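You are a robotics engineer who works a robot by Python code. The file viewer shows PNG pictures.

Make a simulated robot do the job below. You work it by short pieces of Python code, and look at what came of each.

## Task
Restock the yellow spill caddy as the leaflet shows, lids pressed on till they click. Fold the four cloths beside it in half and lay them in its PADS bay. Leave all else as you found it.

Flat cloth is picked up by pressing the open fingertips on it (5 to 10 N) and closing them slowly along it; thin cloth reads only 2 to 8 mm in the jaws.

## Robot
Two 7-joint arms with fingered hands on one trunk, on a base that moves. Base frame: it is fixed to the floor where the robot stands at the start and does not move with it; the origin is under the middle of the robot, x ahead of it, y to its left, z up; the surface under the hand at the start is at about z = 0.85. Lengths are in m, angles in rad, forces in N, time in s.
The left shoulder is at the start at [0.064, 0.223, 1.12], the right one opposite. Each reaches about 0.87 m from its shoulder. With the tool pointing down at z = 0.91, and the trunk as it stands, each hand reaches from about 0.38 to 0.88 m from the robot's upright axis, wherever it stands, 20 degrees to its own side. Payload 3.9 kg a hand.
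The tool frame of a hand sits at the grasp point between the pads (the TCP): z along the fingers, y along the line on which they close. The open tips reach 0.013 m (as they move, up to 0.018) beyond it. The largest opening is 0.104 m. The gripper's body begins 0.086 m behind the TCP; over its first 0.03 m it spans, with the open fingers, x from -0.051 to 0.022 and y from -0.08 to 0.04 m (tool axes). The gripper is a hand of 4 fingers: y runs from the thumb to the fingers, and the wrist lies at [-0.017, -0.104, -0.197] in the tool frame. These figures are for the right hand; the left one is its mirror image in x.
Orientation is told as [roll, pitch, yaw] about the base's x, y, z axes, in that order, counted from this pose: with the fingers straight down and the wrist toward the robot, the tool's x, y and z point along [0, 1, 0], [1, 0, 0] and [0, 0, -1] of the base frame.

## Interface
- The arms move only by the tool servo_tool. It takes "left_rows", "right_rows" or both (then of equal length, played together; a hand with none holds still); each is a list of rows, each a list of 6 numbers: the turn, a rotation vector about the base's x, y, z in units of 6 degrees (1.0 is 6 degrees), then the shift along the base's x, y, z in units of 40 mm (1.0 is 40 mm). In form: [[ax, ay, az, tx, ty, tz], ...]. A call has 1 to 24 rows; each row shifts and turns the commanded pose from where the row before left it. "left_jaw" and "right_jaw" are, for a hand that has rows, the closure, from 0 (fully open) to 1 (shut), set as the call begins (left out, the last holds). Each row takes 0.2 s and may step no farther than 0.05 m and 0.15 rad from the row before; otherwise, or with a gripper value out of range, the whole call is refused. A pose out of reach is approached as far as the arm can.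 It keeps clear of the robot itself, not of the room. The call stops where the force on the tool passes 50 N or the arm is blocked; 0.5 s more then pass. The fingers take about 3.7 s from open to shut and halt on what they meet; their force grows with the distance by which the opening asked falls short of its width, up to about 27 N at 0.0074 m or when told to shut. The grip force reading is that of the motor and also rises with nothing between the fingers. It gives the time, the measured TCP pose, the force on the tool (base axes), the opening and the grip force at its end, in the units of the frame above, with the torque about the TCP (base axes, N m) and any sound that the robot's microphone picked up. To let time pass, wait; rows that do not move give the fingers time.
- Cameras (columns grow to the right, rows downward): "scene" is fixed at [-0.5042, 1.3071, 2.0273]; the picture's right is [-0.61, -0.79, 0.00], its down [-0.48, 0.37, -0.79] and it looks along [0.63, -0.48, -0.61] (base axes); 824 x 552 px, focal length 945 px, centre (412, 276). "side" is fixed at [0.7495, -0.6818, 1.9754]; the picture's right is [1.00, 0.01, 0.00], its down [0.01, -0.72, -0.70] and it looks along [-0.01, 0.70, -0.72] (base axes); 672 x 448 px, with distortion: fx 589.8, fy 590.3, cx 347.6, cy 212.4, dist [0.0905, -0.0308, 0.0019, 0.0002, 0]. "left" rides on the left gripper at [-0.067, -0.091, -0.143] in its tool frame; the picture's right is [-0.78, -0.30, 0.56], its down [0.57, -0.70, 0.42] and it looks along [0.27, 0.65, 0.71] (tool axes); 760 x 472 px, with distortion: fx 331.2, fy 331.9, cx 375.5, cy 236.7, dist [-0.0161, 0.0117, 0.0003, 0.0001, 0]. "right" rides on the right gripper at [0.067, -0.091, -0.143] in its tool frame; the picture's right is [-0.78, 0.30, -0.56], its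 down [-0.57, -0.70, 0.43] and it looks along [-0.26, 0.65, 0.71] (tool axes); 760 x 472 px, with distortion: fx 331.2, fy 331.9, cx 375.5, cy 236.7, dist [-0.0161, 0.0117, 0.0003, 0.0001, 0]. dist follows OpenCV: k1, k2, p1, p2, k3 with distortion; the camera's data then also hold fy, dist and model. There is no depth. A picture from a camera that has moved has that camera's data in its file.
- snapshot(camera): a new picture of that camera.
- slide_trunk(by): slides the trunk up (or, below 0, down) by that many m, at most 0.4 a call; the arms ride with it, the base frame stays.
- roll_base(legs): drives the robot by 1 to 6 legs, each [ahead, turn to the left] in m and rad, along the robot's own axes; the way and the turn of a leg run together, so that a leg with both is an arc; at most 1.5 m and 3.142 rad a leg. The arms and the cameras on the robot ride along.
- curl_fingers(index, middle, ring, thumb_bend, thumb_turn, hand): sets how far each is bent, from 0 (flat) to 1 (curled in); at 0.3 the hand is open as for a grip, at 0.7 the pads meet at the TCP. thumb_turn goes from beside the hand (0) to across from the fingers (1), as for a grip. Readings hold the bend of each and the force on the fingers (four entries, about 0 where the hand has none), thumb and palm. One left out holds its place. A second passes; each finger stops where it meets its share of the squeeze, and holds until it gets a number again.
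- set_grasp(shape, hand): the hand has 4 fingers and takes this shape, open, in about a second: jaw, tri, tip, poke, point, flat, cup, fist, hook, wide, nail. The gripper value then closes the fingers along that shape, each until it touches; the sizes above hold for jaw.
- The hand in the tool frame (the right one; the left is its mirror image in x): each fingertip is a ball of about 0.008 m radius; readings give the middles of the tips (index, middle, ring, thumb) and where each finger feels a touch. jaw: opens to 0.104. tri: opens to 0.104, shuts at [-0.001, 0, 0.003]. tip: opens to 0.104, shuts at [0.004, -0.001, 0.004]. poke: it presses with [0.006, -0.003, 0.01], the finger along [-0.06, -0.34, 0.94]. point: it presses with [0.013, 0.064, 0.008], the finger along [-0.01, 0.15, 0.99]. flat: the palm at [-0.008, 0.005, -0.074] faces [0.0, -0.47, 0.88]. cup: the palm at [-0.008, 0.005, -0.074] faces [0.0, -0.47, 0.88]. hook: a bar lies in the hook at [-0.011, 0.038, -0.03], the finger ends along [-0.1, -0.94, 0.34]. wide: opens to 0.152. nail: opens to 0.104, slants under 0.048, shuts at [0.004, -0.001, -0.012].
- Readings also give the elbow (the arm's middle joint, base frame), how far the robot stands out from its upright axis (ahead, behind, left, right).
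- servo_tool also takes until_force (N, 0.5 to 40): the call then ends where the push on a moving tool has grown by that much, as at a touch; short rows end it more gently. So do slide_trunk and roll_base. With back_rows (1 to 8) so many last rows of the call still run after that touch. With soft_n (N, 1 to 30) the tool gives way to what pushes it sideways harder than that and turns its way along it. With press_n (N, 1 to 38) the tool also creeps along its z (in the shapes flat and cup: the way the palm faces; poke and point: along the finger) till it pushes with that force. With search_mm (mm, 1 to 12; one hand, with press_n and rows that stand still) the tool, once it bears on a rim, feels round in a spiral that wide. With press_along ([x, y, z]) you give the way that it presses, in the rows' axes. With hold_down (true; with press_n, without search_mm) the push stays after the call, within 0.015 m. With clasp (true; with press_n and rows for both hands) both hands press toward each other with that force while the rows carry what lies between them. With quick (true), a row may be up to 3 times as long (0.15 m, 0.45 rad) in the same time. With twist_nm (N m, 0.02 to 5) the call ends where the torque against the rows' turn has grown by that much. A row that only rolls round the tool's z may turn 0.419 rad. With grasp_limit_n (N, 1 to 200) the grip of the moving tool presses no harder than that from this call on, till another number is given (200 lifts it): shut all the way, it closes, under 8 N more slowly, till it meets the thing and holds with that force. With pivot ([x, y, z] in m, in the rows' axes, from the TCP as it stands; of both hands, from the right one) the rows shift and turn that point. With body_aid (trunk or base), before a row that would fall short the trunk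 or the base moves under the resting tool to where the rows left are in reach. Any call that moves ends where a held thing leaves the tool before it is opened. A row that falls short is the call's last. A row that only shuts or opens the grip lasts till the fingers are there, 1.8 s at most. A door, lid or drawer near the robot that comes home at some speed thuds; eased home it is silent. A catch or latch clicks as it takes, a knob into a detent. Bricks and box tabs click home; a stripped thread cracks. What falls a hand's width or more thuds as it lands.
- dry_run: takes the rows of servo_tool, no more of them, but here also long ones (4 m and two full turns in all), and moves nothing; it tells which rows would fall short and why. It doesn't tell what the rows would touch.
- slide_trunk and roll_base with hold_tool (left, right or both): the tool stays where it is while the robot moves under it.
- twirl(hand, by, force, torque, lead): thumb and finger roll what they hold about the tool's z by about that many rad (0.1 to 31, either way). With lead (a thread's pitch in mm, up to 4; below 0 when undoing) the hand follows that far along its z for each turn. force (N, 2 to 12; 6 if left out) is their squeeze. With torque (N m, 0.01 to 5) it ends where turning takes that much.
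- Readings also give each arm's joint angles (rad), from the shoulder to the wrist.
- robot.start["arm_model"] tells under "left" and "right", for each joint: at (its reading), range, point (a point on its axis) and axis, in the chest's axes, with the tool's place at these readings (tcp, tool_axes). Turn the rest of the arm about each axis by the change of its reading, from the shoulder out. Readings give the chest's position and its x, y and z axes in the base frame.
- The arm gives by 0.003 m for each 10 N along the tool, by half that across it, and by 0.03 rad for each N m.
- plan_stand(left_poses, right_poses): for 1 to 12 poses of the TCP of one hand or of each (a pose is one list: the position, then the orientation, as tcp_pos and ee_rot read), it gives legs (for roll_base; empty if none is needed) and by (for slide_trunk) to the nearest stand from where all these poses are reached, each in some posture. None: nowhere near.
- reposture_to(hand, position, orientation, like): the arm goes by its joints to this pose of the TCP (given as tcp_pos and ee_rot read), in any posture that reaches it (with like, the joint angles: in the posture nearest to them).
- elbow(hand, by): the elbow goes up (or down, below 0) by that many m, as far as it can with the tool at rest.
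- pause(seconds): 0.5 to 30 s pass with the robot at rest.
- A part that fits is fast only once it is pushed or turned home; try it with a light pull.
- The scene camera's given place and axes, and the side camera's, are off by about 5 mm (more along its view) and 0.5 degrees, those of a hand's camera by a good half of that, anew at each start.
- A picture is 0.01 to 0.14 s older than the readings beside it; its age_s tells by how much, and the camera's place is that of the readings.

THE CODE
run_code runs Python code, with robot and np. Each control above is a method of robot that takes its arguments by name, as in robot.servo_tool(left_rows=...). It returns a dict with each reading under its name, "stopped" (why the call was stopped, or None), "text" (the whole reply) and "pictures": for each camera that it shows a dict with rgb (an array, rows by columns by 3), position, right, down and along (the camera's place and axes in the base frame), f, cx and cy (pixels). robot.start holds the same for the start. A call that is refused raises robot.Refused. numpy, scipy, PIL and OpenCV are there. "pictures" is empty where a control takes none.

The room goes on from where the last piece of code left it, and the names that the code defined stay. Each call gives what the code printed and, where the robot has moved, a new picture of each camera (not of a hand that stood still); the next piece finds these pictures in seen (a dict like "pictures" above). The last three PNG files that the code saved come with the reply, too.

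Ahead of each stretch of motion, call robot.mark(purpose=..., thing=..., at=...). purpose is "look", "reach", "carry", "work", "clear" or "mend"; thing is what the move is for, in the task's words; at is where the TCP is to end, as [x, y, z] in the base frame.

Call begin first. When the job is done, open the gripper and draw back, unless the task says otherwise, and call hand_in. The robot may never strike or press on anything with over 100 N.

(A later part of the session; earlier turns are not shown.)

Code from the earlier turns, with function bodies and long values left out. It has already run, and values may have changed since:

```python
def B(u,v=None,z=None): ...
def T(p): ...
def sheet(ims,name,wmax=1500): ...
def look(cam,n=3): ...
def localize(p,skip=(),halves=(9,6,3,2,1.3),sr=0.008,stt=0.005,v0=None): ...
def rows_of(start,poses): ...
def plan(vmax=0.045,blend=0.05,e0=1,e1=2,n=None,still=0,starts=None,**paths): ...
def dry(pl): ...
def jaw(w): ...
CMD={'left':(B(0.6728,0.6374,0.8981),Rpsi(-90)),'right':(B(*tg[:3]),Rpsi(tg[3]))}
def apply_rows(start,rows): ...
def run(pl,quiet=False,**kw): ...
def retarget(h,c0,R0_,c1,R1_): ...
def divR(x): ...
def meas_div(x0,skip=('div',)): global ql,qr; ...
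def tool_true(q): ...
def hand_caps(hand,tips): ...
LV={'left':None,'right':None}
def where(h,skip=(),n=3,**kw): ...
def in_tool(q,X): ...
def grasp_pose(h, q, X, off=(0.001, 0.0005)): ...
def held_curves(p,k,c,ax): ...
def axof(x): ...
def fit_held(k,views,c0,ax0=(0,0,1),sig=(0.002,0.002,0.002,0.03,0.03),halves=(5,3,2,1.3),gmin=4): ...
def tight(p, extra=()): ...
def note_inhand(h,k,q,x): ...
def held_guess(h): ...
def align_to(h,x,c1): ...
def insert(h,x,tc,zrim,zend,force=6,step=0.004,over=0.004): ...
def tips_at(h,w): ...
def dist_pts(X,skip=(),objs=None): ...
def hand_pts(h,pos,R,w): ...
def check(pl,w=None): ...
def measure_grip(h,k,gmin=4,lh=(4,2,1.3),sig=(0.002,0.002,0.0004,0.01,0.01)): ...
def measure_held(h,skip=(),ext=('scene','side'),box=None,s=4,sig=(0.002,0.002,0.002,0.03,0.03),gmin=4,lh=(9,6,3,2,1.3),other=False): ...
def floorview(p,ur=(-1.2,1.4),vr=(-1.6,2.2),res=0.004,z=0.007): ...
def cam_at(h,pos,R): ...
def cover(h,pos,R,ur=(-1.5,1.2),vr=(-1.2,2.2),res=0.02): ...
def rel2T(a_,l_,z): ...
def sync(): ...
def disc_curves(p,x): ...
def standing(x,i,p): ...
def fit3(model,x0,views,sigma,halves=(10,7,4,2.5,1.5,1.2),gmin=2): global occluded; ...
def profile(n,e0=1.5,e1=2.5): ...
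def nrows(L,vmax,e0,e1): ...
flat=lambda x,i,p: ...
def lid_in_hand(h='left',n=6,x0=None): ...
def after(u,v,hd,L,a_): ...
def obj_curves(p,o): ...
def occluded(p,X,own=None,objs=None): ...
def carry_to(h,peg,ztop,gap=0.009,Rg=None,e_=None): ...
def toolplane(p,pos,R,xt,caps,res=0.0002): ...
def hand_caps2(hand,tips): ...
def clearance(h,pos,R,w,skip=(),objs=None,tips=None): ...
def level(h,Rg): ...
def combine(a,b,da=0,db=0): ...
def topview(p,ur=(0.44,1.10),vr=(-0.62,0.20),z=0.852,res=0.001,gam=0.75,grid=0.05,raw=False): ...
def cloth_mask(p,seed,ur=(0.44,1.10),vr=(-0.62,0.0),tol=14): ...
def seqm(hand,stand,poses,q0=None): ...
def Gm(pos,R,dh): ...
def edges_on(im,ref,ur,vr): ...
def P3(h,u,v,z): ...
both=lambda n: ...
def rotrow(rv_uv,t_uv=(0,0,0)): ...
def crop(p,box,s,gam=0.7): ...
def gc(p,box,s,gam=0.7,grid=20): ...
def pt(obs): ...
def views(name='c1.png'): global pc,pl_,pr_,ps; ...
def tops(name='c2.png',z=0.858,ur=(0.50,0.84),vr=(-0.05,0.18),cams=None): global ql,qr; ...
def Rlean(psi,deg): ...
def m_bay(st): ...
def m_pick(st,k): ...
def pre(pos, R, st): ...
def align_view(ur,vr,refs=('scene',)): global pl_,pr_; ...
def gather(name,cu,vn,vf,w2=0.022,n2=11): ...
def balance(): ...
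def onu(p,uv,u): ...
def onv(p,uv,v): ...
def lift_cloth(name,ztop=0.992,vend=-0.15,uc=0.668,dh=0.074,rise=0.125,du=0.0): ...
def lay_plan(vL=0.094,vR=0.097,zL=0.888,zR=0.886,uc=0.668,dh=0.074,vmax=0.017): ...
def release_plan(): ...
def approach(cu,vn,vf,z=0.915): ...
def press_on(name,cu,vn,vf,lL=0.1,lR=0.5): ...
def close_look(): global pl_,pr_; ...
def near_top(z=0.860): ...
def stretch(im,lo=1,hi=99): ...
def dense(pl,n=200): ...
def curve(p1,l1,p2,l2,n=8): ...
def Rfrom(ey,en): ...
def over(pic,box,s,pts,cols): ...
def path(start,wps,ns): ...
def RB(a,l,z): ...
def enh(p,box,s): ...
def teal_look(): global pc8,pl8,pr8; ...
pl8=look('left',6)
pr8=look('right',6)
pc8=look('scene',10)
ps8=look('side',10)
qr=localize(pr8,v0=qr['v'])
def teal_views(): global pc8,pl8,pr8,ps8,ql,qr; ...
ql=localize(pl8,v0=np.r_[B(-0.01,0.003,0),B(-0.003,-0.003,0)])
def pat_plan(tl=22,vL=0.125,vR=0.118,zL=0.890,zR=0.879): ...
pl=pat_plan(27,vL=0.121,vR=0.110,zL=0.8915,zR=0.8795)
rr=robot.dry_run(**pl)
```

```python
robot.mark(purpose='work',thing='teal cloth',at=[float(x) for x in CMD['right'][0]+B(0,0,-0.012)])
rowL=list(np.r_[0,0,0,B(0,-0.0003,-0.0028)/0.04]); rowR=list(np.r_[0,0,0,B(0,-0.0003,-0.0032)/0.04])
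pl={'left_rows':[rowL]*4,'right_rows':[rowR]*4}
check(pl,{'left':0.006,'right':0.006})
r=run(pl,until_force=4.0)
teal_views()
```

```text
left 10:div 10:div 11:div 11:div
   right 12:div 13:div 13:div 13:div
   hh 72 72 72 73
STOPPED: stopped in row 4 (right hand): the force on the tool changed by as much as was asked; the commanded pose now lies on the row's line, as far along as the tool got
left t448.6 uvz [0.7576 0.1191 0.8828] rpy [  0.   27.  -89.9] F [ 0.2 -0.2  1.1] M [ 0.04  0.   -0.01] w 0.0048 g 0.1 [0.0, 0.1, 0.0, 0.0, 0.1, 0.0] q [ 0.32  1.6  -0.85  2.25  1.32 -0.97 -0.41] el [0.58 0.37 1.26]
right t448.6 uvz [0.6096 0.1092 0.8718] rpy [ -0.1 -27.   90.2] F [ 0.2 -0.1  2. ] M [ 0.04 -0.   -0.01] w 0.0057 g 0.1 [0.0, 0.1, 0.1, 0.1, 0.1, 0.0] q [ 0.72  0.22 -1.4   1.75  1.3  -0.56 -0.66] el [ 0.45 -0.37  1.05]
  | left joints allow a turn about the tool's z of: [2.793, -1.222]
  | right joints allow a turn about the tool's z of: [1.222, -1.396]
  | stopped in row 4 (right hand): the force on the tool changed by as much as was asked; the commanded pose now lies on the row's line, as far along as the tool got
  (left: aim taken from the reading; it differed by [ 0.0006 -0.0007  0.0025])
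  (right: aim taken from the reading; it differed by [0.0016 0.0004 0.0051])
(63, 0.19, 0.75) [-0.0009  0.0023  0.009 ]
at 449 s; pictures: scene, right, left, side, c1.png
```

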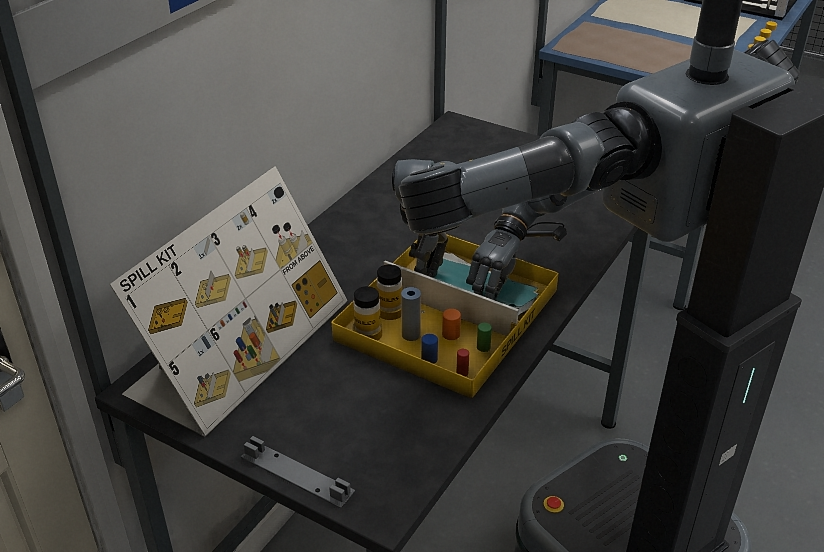

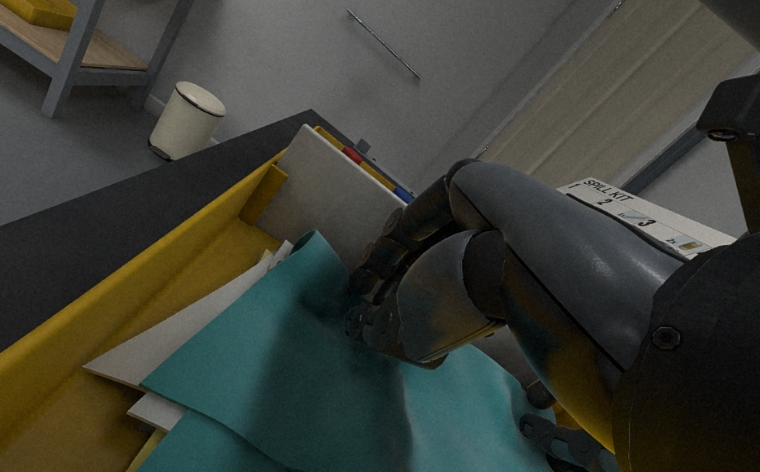

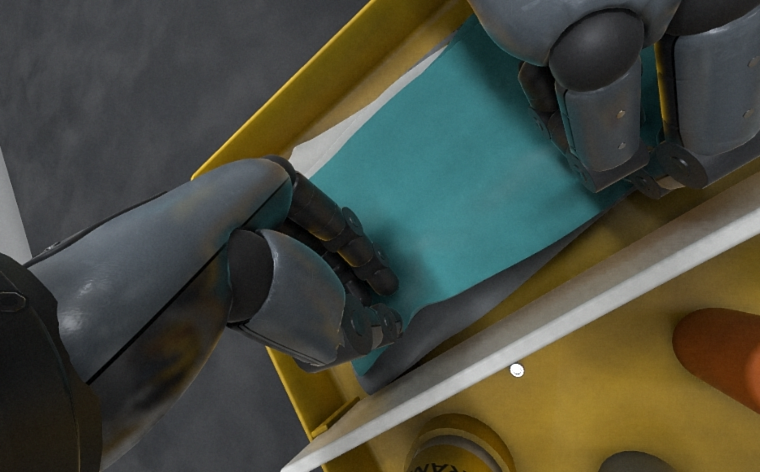

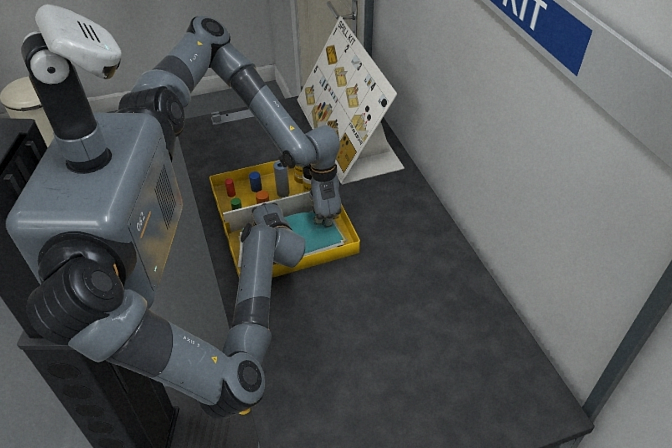

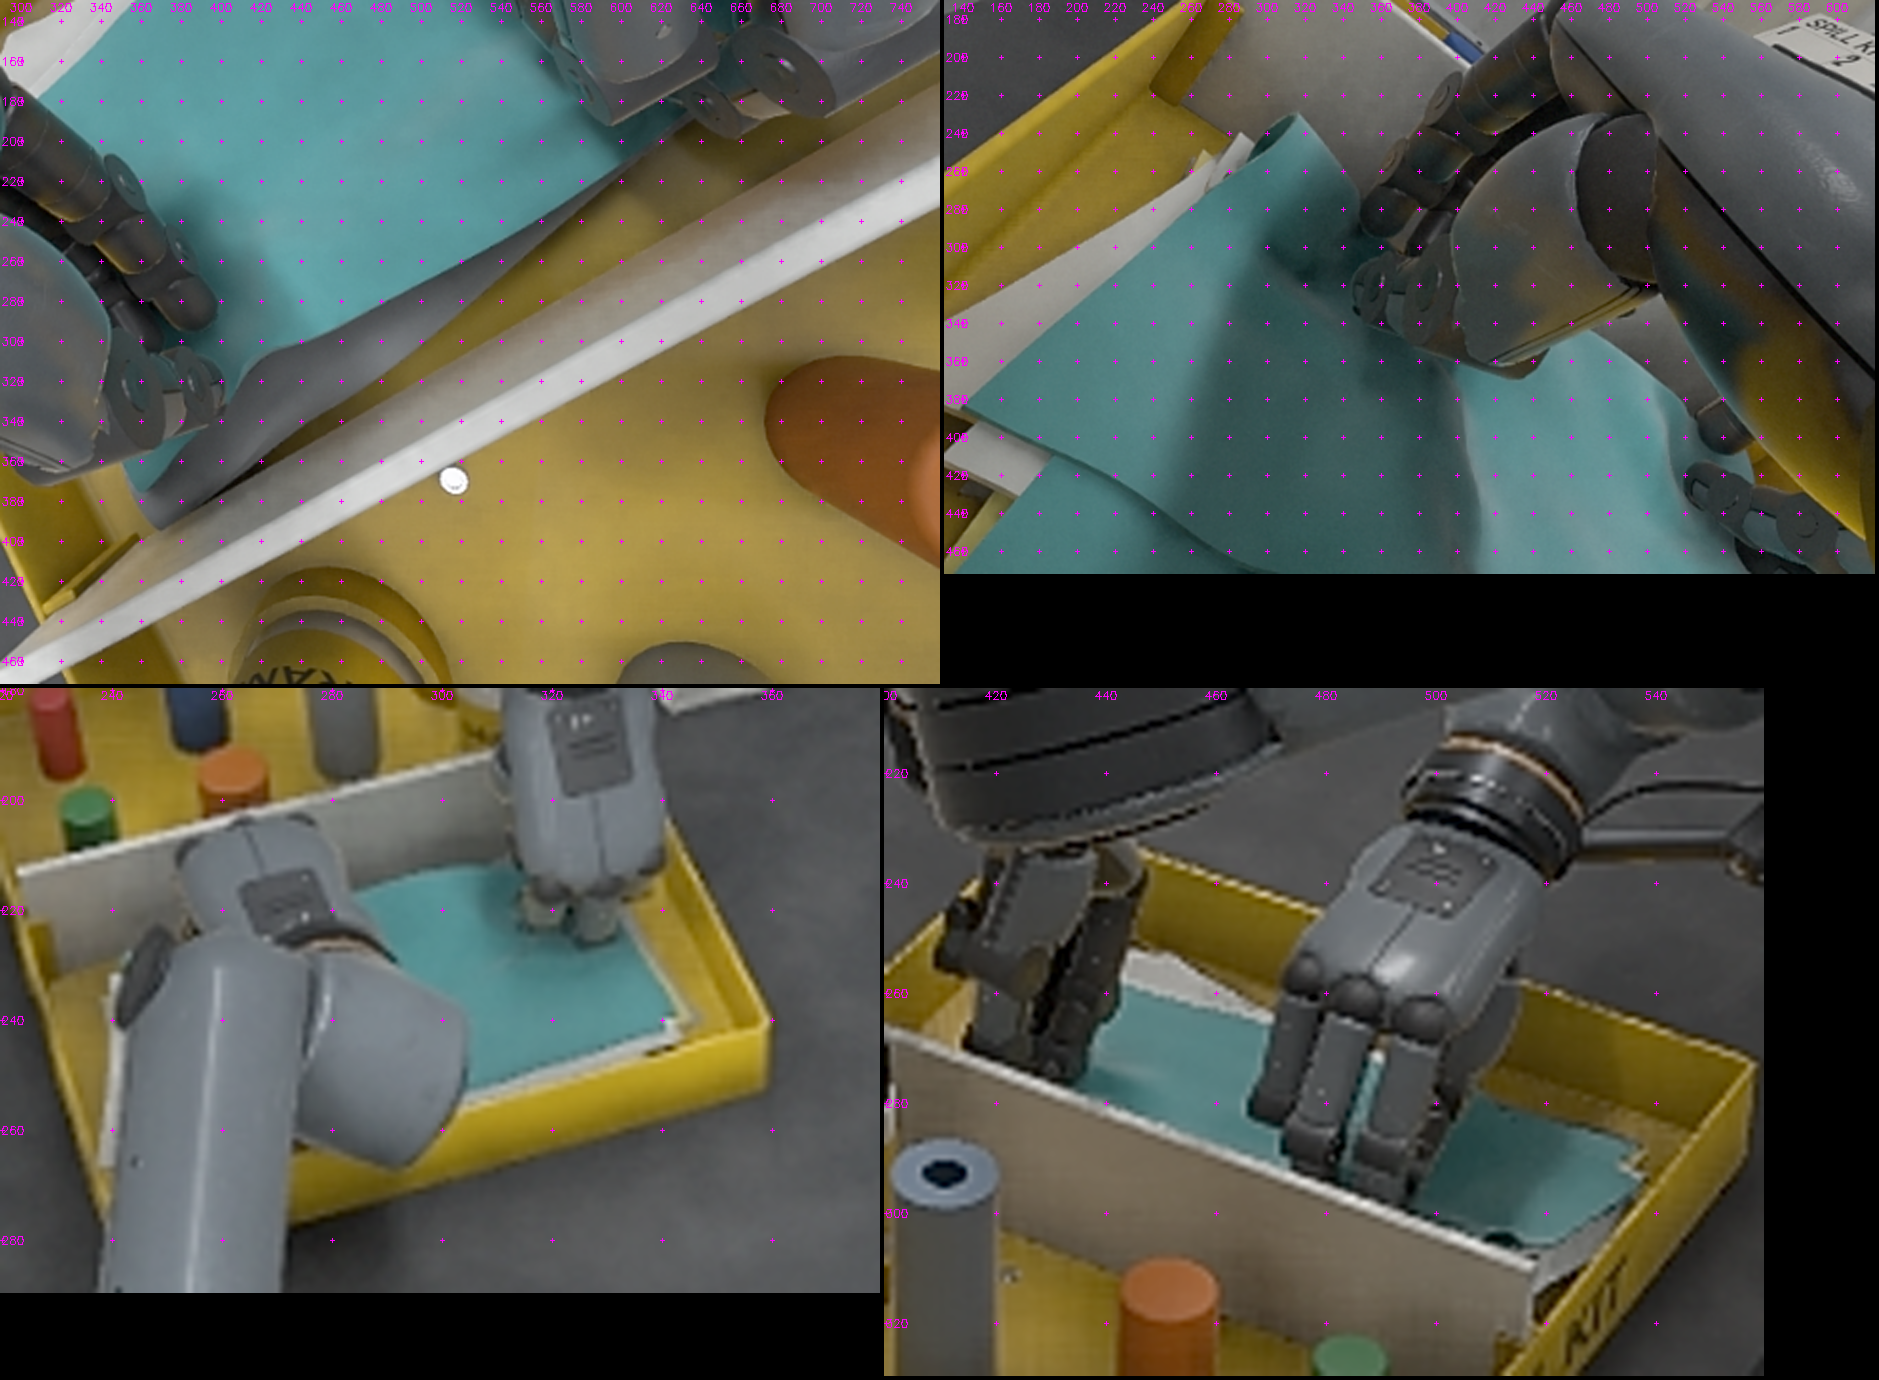

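```python
pL=CMD['left'][0]; pR=CMD['right'][0]
wl=[(pL+B(0,0.001,0.035),Rlean(-90,26),0.02),(pL+B(0,-0.025,0.100),Rlean(-90,17))]
wr=[(pR+B(0,0.001,0.035),Rlean(90,26),0.02),(pR+B(0,-0.025,0.105),Rlean(90,17))]
pl=plan(vmax=0.022,e0=2,e1=1,blend=0.03,left=wl,right=wr)
check(pl,{'left':0.006,'right':0.006}); rr=robot.dry_run(**pl); print(rr['text'][:60])
assert 'every row is in reach' in rr['text']
robot.mark(purpose='clear',thing='teal cloth',at=[float(x) for x in wr[-1][0]])
r=run(pl)
teal_views()
pl_,pr_,ps,pc=pl8,pr8,ps8,pc8
LV['right']=qr; LV['left']=ql
tops(z=0.864)
```

```text
left 11:div 11:div 17:div 28 43 60 69
   right 13:div 14:div 18:div 30 46 62 71
   hh 69 69 68 68 67 67 66
every row is in reach
left fingertips at the last pose, as n
left t451.1 uvz [0.7577 0.0945 0.9813] rpy [ -0.1  17.  -90.1] F [-0.2 -0.   0.1] M [ 0.01 -0.04 -0.01] w 0.0048 g 0.1 [0.0, 0.1, 0.0, 0.0, 0.0, 0.1] q [ 0.38  1.88 -0.66  2.37  1.8  -0.85 -0.57] el [0.56 0.37 1.35]
right t451.1 uvz [0.6093 0.0836 0.976 ] rpy [  0.1 -17.2  89.5] F [ 0.   0.  -0.5] M [0.03 0.01 0.  ] w 0.0072 g 0.1 [0.1, 0.0, 0.0, 0.0, 0.0, 0.0] q [ 0.86  0.28 -1.29  2.02  1.11 -0.86 -0.23] el [ 0.48 -0.39  1.09]
  | left joints allow a turn about the tool's z of: [2.793, -0.349]
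  | right joints allow a turn about the tool's z of: [0.873, -1.571]
(218, 0.25, 0.89) [-0.0015  0.0021  0.0081]
left (163, 0.2, 0.89) true-told [-0.0042 -0.0038 -0.0038]
right (218, 0.25, 0.89) true-told [-0.0015  0.0021  0.0081]
at 451 s; pictures: scene, right, left, side, c1.png, c2.png
```

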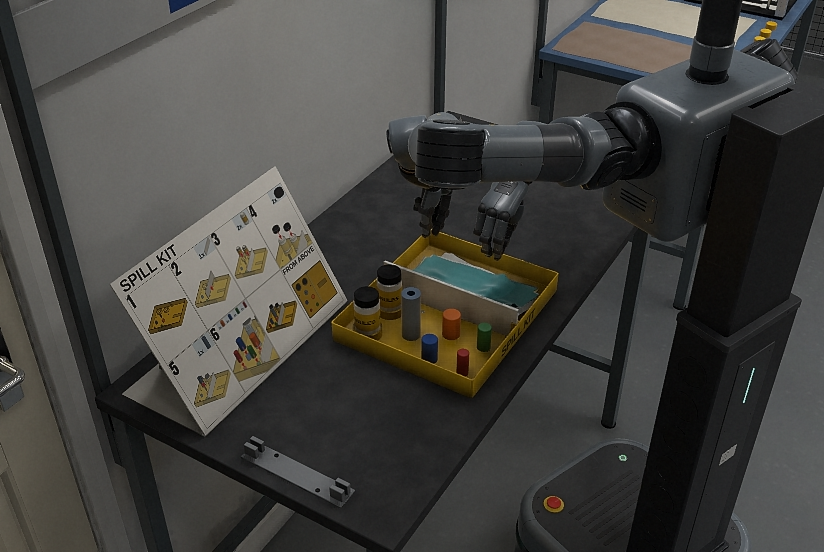

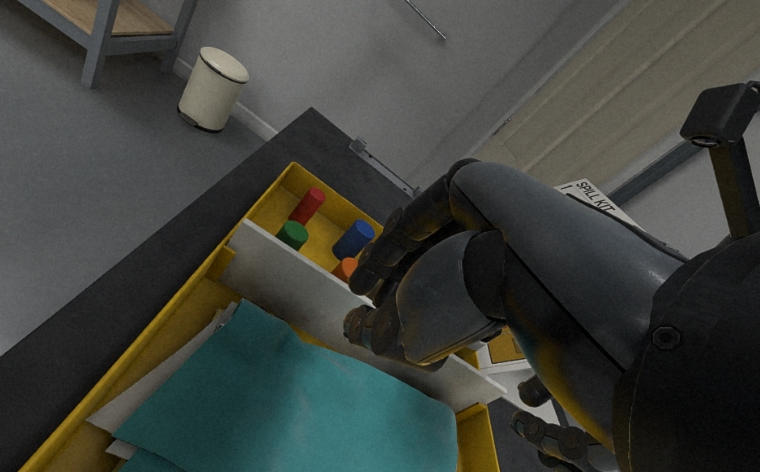

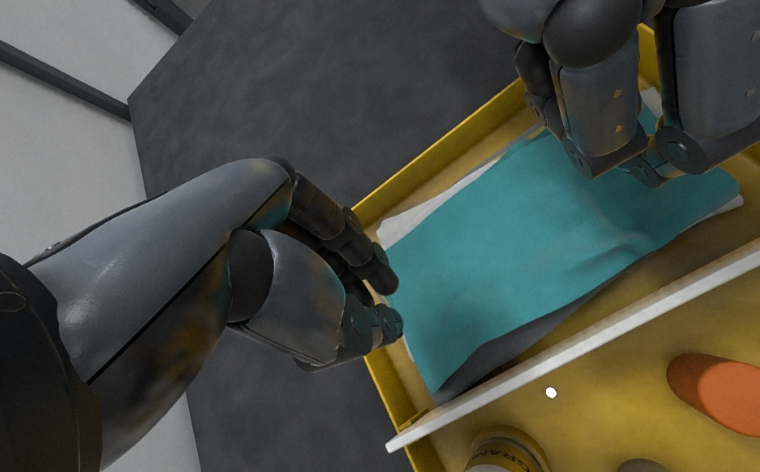

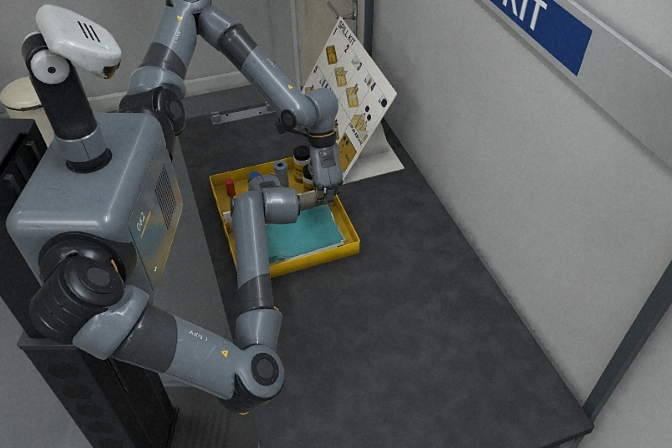

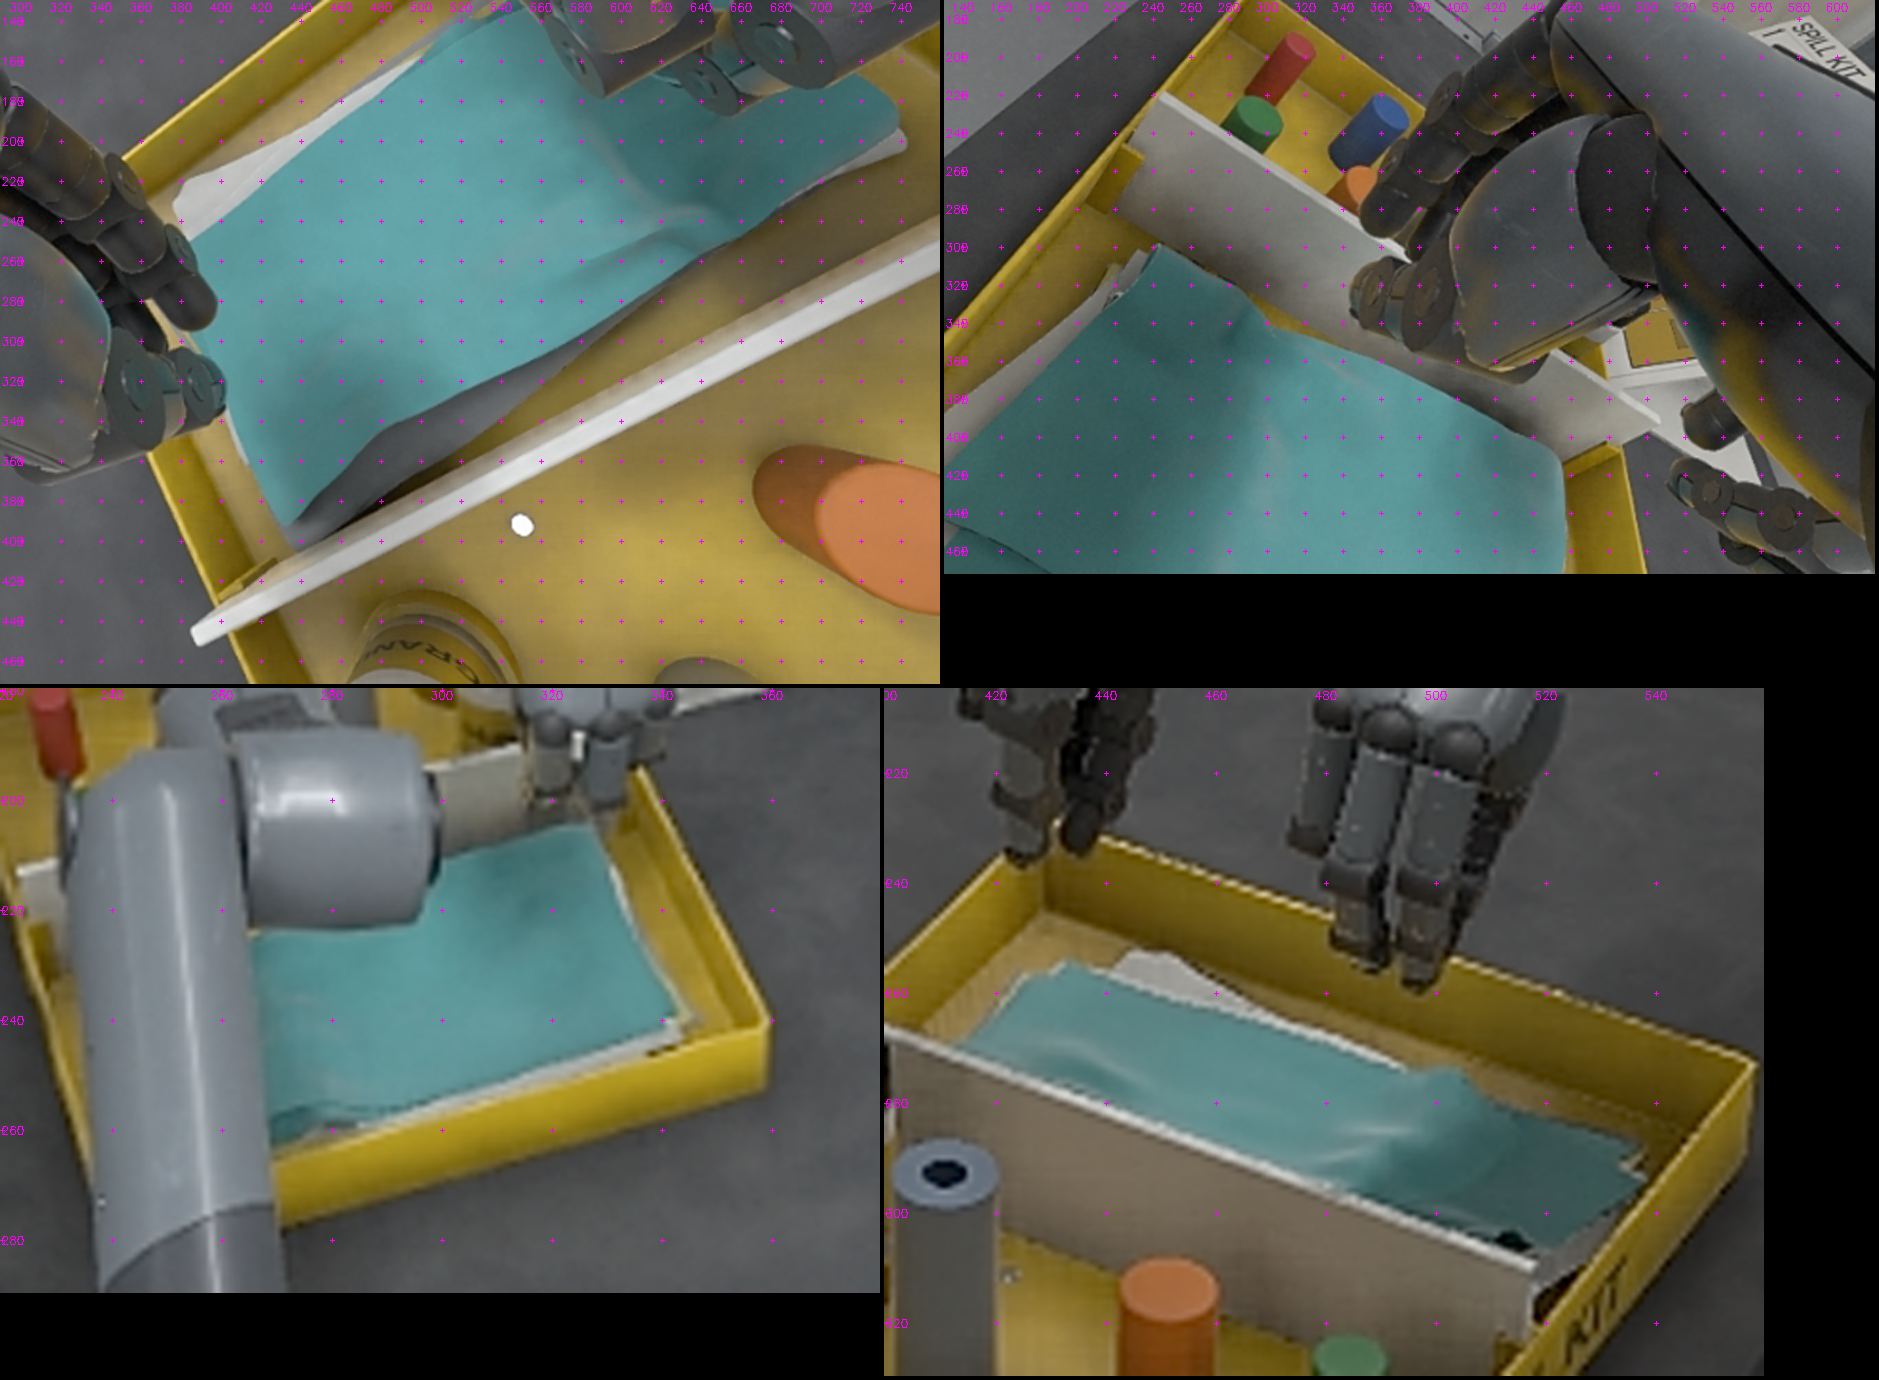

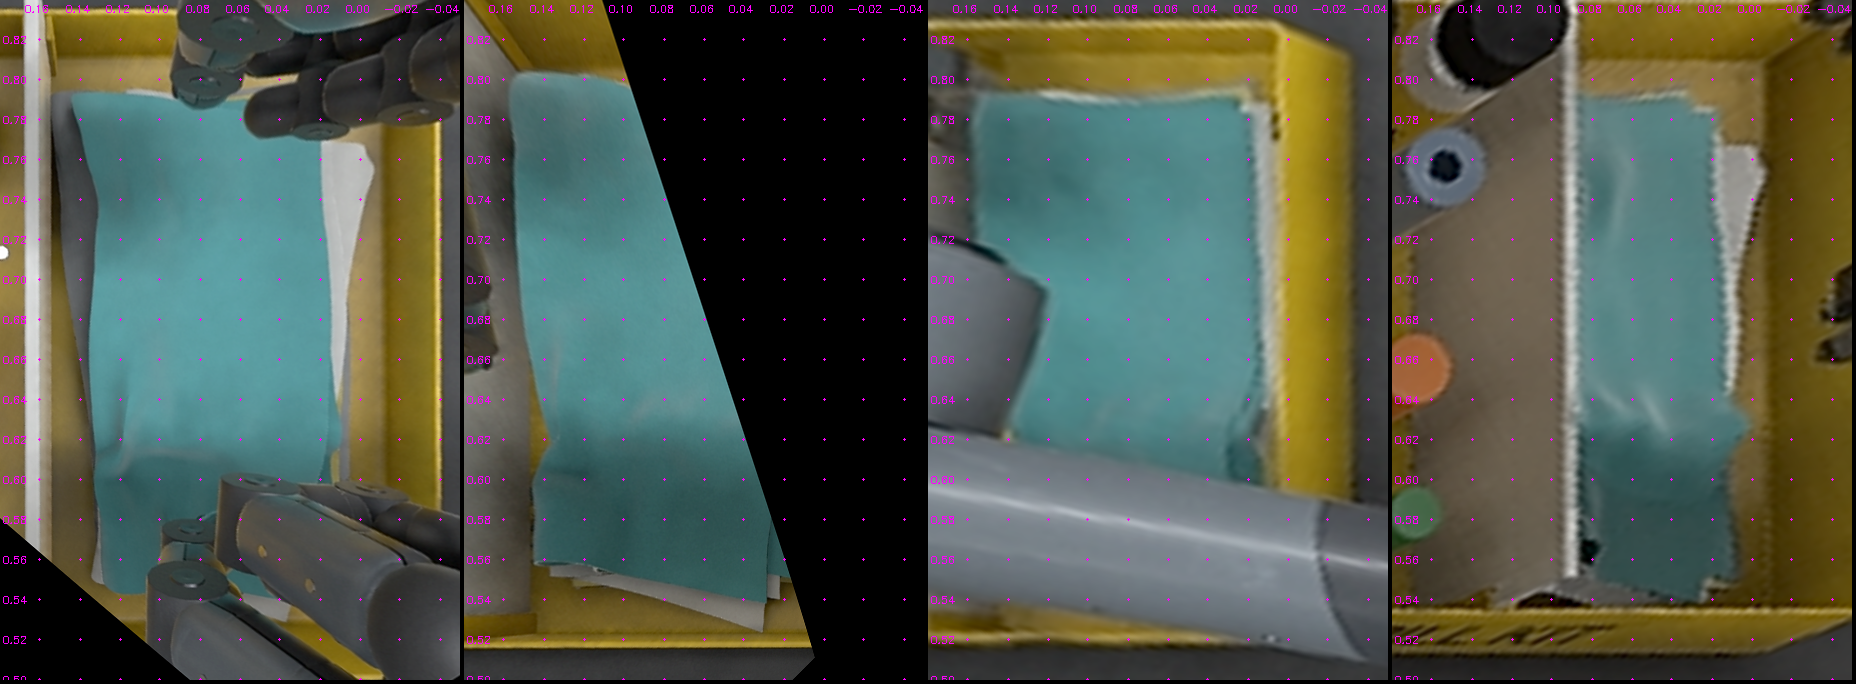

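```python
print('near fold end'); pt([(qr,(242,298)),(ql,(738,186))])
print('far fold end'); pt([(qr,(455,414)),(ql,(433,392))])
wl=[(B(0.745,0.06,1.03),Rlean(-90,10),0.03),(B(0.725,0.02,1.075),Rlean(-90,5))]
wr=[(B(0.595,0.03,1.025),Rlean(90,10),0.03),(B(0.570,-0.07,1.07),Rlean(90,5))]
pl=plan(vmax=0.02,e0=1,e1=3,blend=0.04,left=wl,right=wr)
check(pl,{'left':0.104,'right':0.104}); rr=robot.dry_run(**pl); print(rr['text'][:400]); print(len(pl['left_rows']))
```

```text
near fold end
[0.5566 0.1252 0.8864] [[0.2, 0.7], [0.4, -0.1]]
far fold end
[0.7882 0.1429 0.876 ] [[-1.8, -1.7], [-2.1, -0.4]]
   left 58 69 80 91 102 113 124 136 147 155 160 163
   right 66 78 89 102 114 127 139 153 162 165 168 169
   hh 67 70 73 75 76 77 78 79 81 83 84 85
every row is in reach
left fingertips at the last pose, as now bent (base frame): [[0.667, 0.263, 1.069], [0.685, 0.27, 1.069], [0.699, 0.288, 1.129], [0.667, 0.286, 1.072]]
right fingertips at the last pose, as now bent (base frame): [[0.546, 0.143, 1.066], [0.564, 0.15, 1.066], [0.59, 0.135, 1.121], [0.562, 0.125, 1.065]]
12
at 451 s; pictures: scene, side
```

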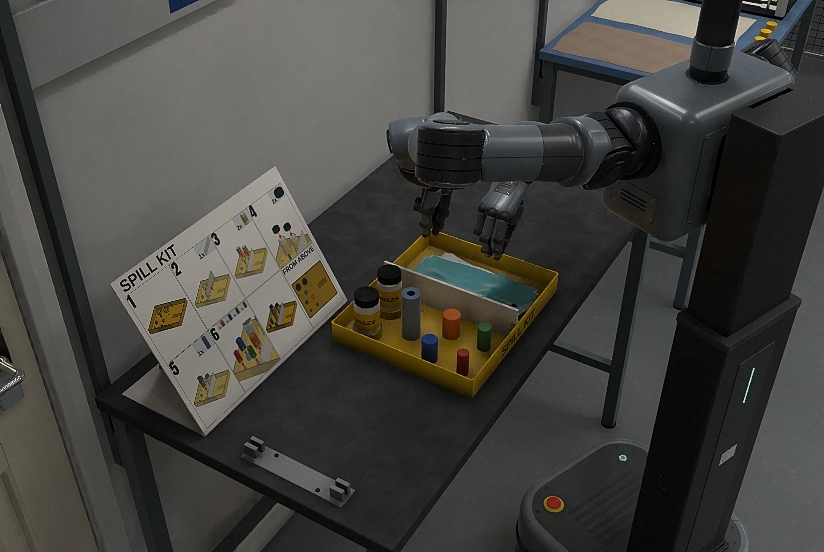

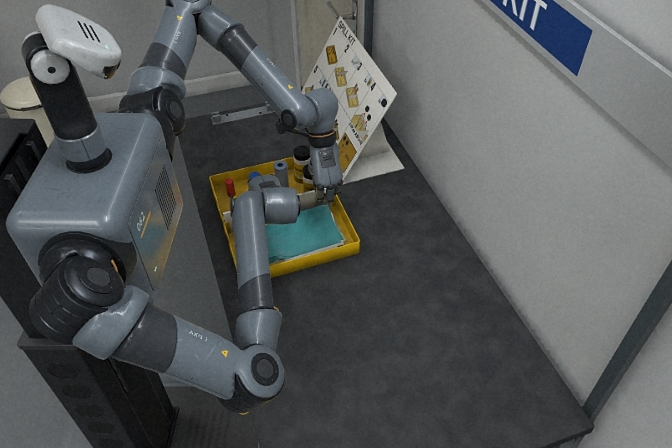

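```python
robot.mark(purpose='clear',thing='yellow spill caddy',at=[float(x) for x in wr[-1][0]])
r=run(pl,left_jaw=0.0,right_jaw=0.0)
pl8=look('left',6); pr8=look('right',6); pc8=look('scene',12); ps8=look('side',12)
sheet([gc(pc8,(320,215,570,405),5,grid=1000),gc(pc8,(105,160,355,440),2.5,grid=1000)],'c1.png',1900)
sheet([gc(ps8,(200,130,380,290),5,grid=1000),gc(pr8,(130,130,560,472),2.2,grid=1000)],'c2.png',1900)
print(list(robot.start['pictures'].keys()))
a0=robot.start['pictures']['scene']['rgb']; b0=robot.start['pictures']['side']['rgb']
from PIL import Image
top=np.hstack([a0,pc8['rgb'].astype(np.uint8)]); bot=np.hstack([b0,ps8['rgb'].astype(np.uint8)])
bot=np.pad(bot,((0,0),(0,top.shape[1]-bot.shape[1]),(0,0)))
Image.fromarray((255*(np.vstack([top,bot])/255.)**0.75).astype(np.uint8)).save('c3.png')
```

```text
left t453.9 uvz [0.7249 0.0207 1.0741] rpy [  0.    5.1 -90.3] F [ 0.2 -0.4  0.2] M [ 0.07  0.01 -0.03] w 0.0948 g 0.0 [0.1, 0.1, 0.0, 0.0, 0.1, 0.1] q [ 0.55  2.05 -0.53  2.49  2.22 -0.76 -0.61] el [0.53 0.36 1.4 ]
right t453.9 uvz [ 0.569  -0.07    1.0692] rpy [ 0.2 -5.3 89.7] F [-0.1  0.  -0.5] M [0.02 0.02 0.  ] w 0.1014 g 0.0 [0.0, 0.0, 0.1, 0.0, 0.0, 0.0] q [ 0.93  0.71 -0.97  2.46  1.43 -1.17 -0.16] el [ 0.44 -0.5   1.16]
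  | left joints allow a turn about the tool's z of: [3.142, -0.175]
  | right joints allow a turn about the tool's z of: [0.175, -3.316]
['scene', 'right', 'left', 'side']
at 473 s; pictures: scene, right, left, side, c1.png, c2.png, c3.png
```

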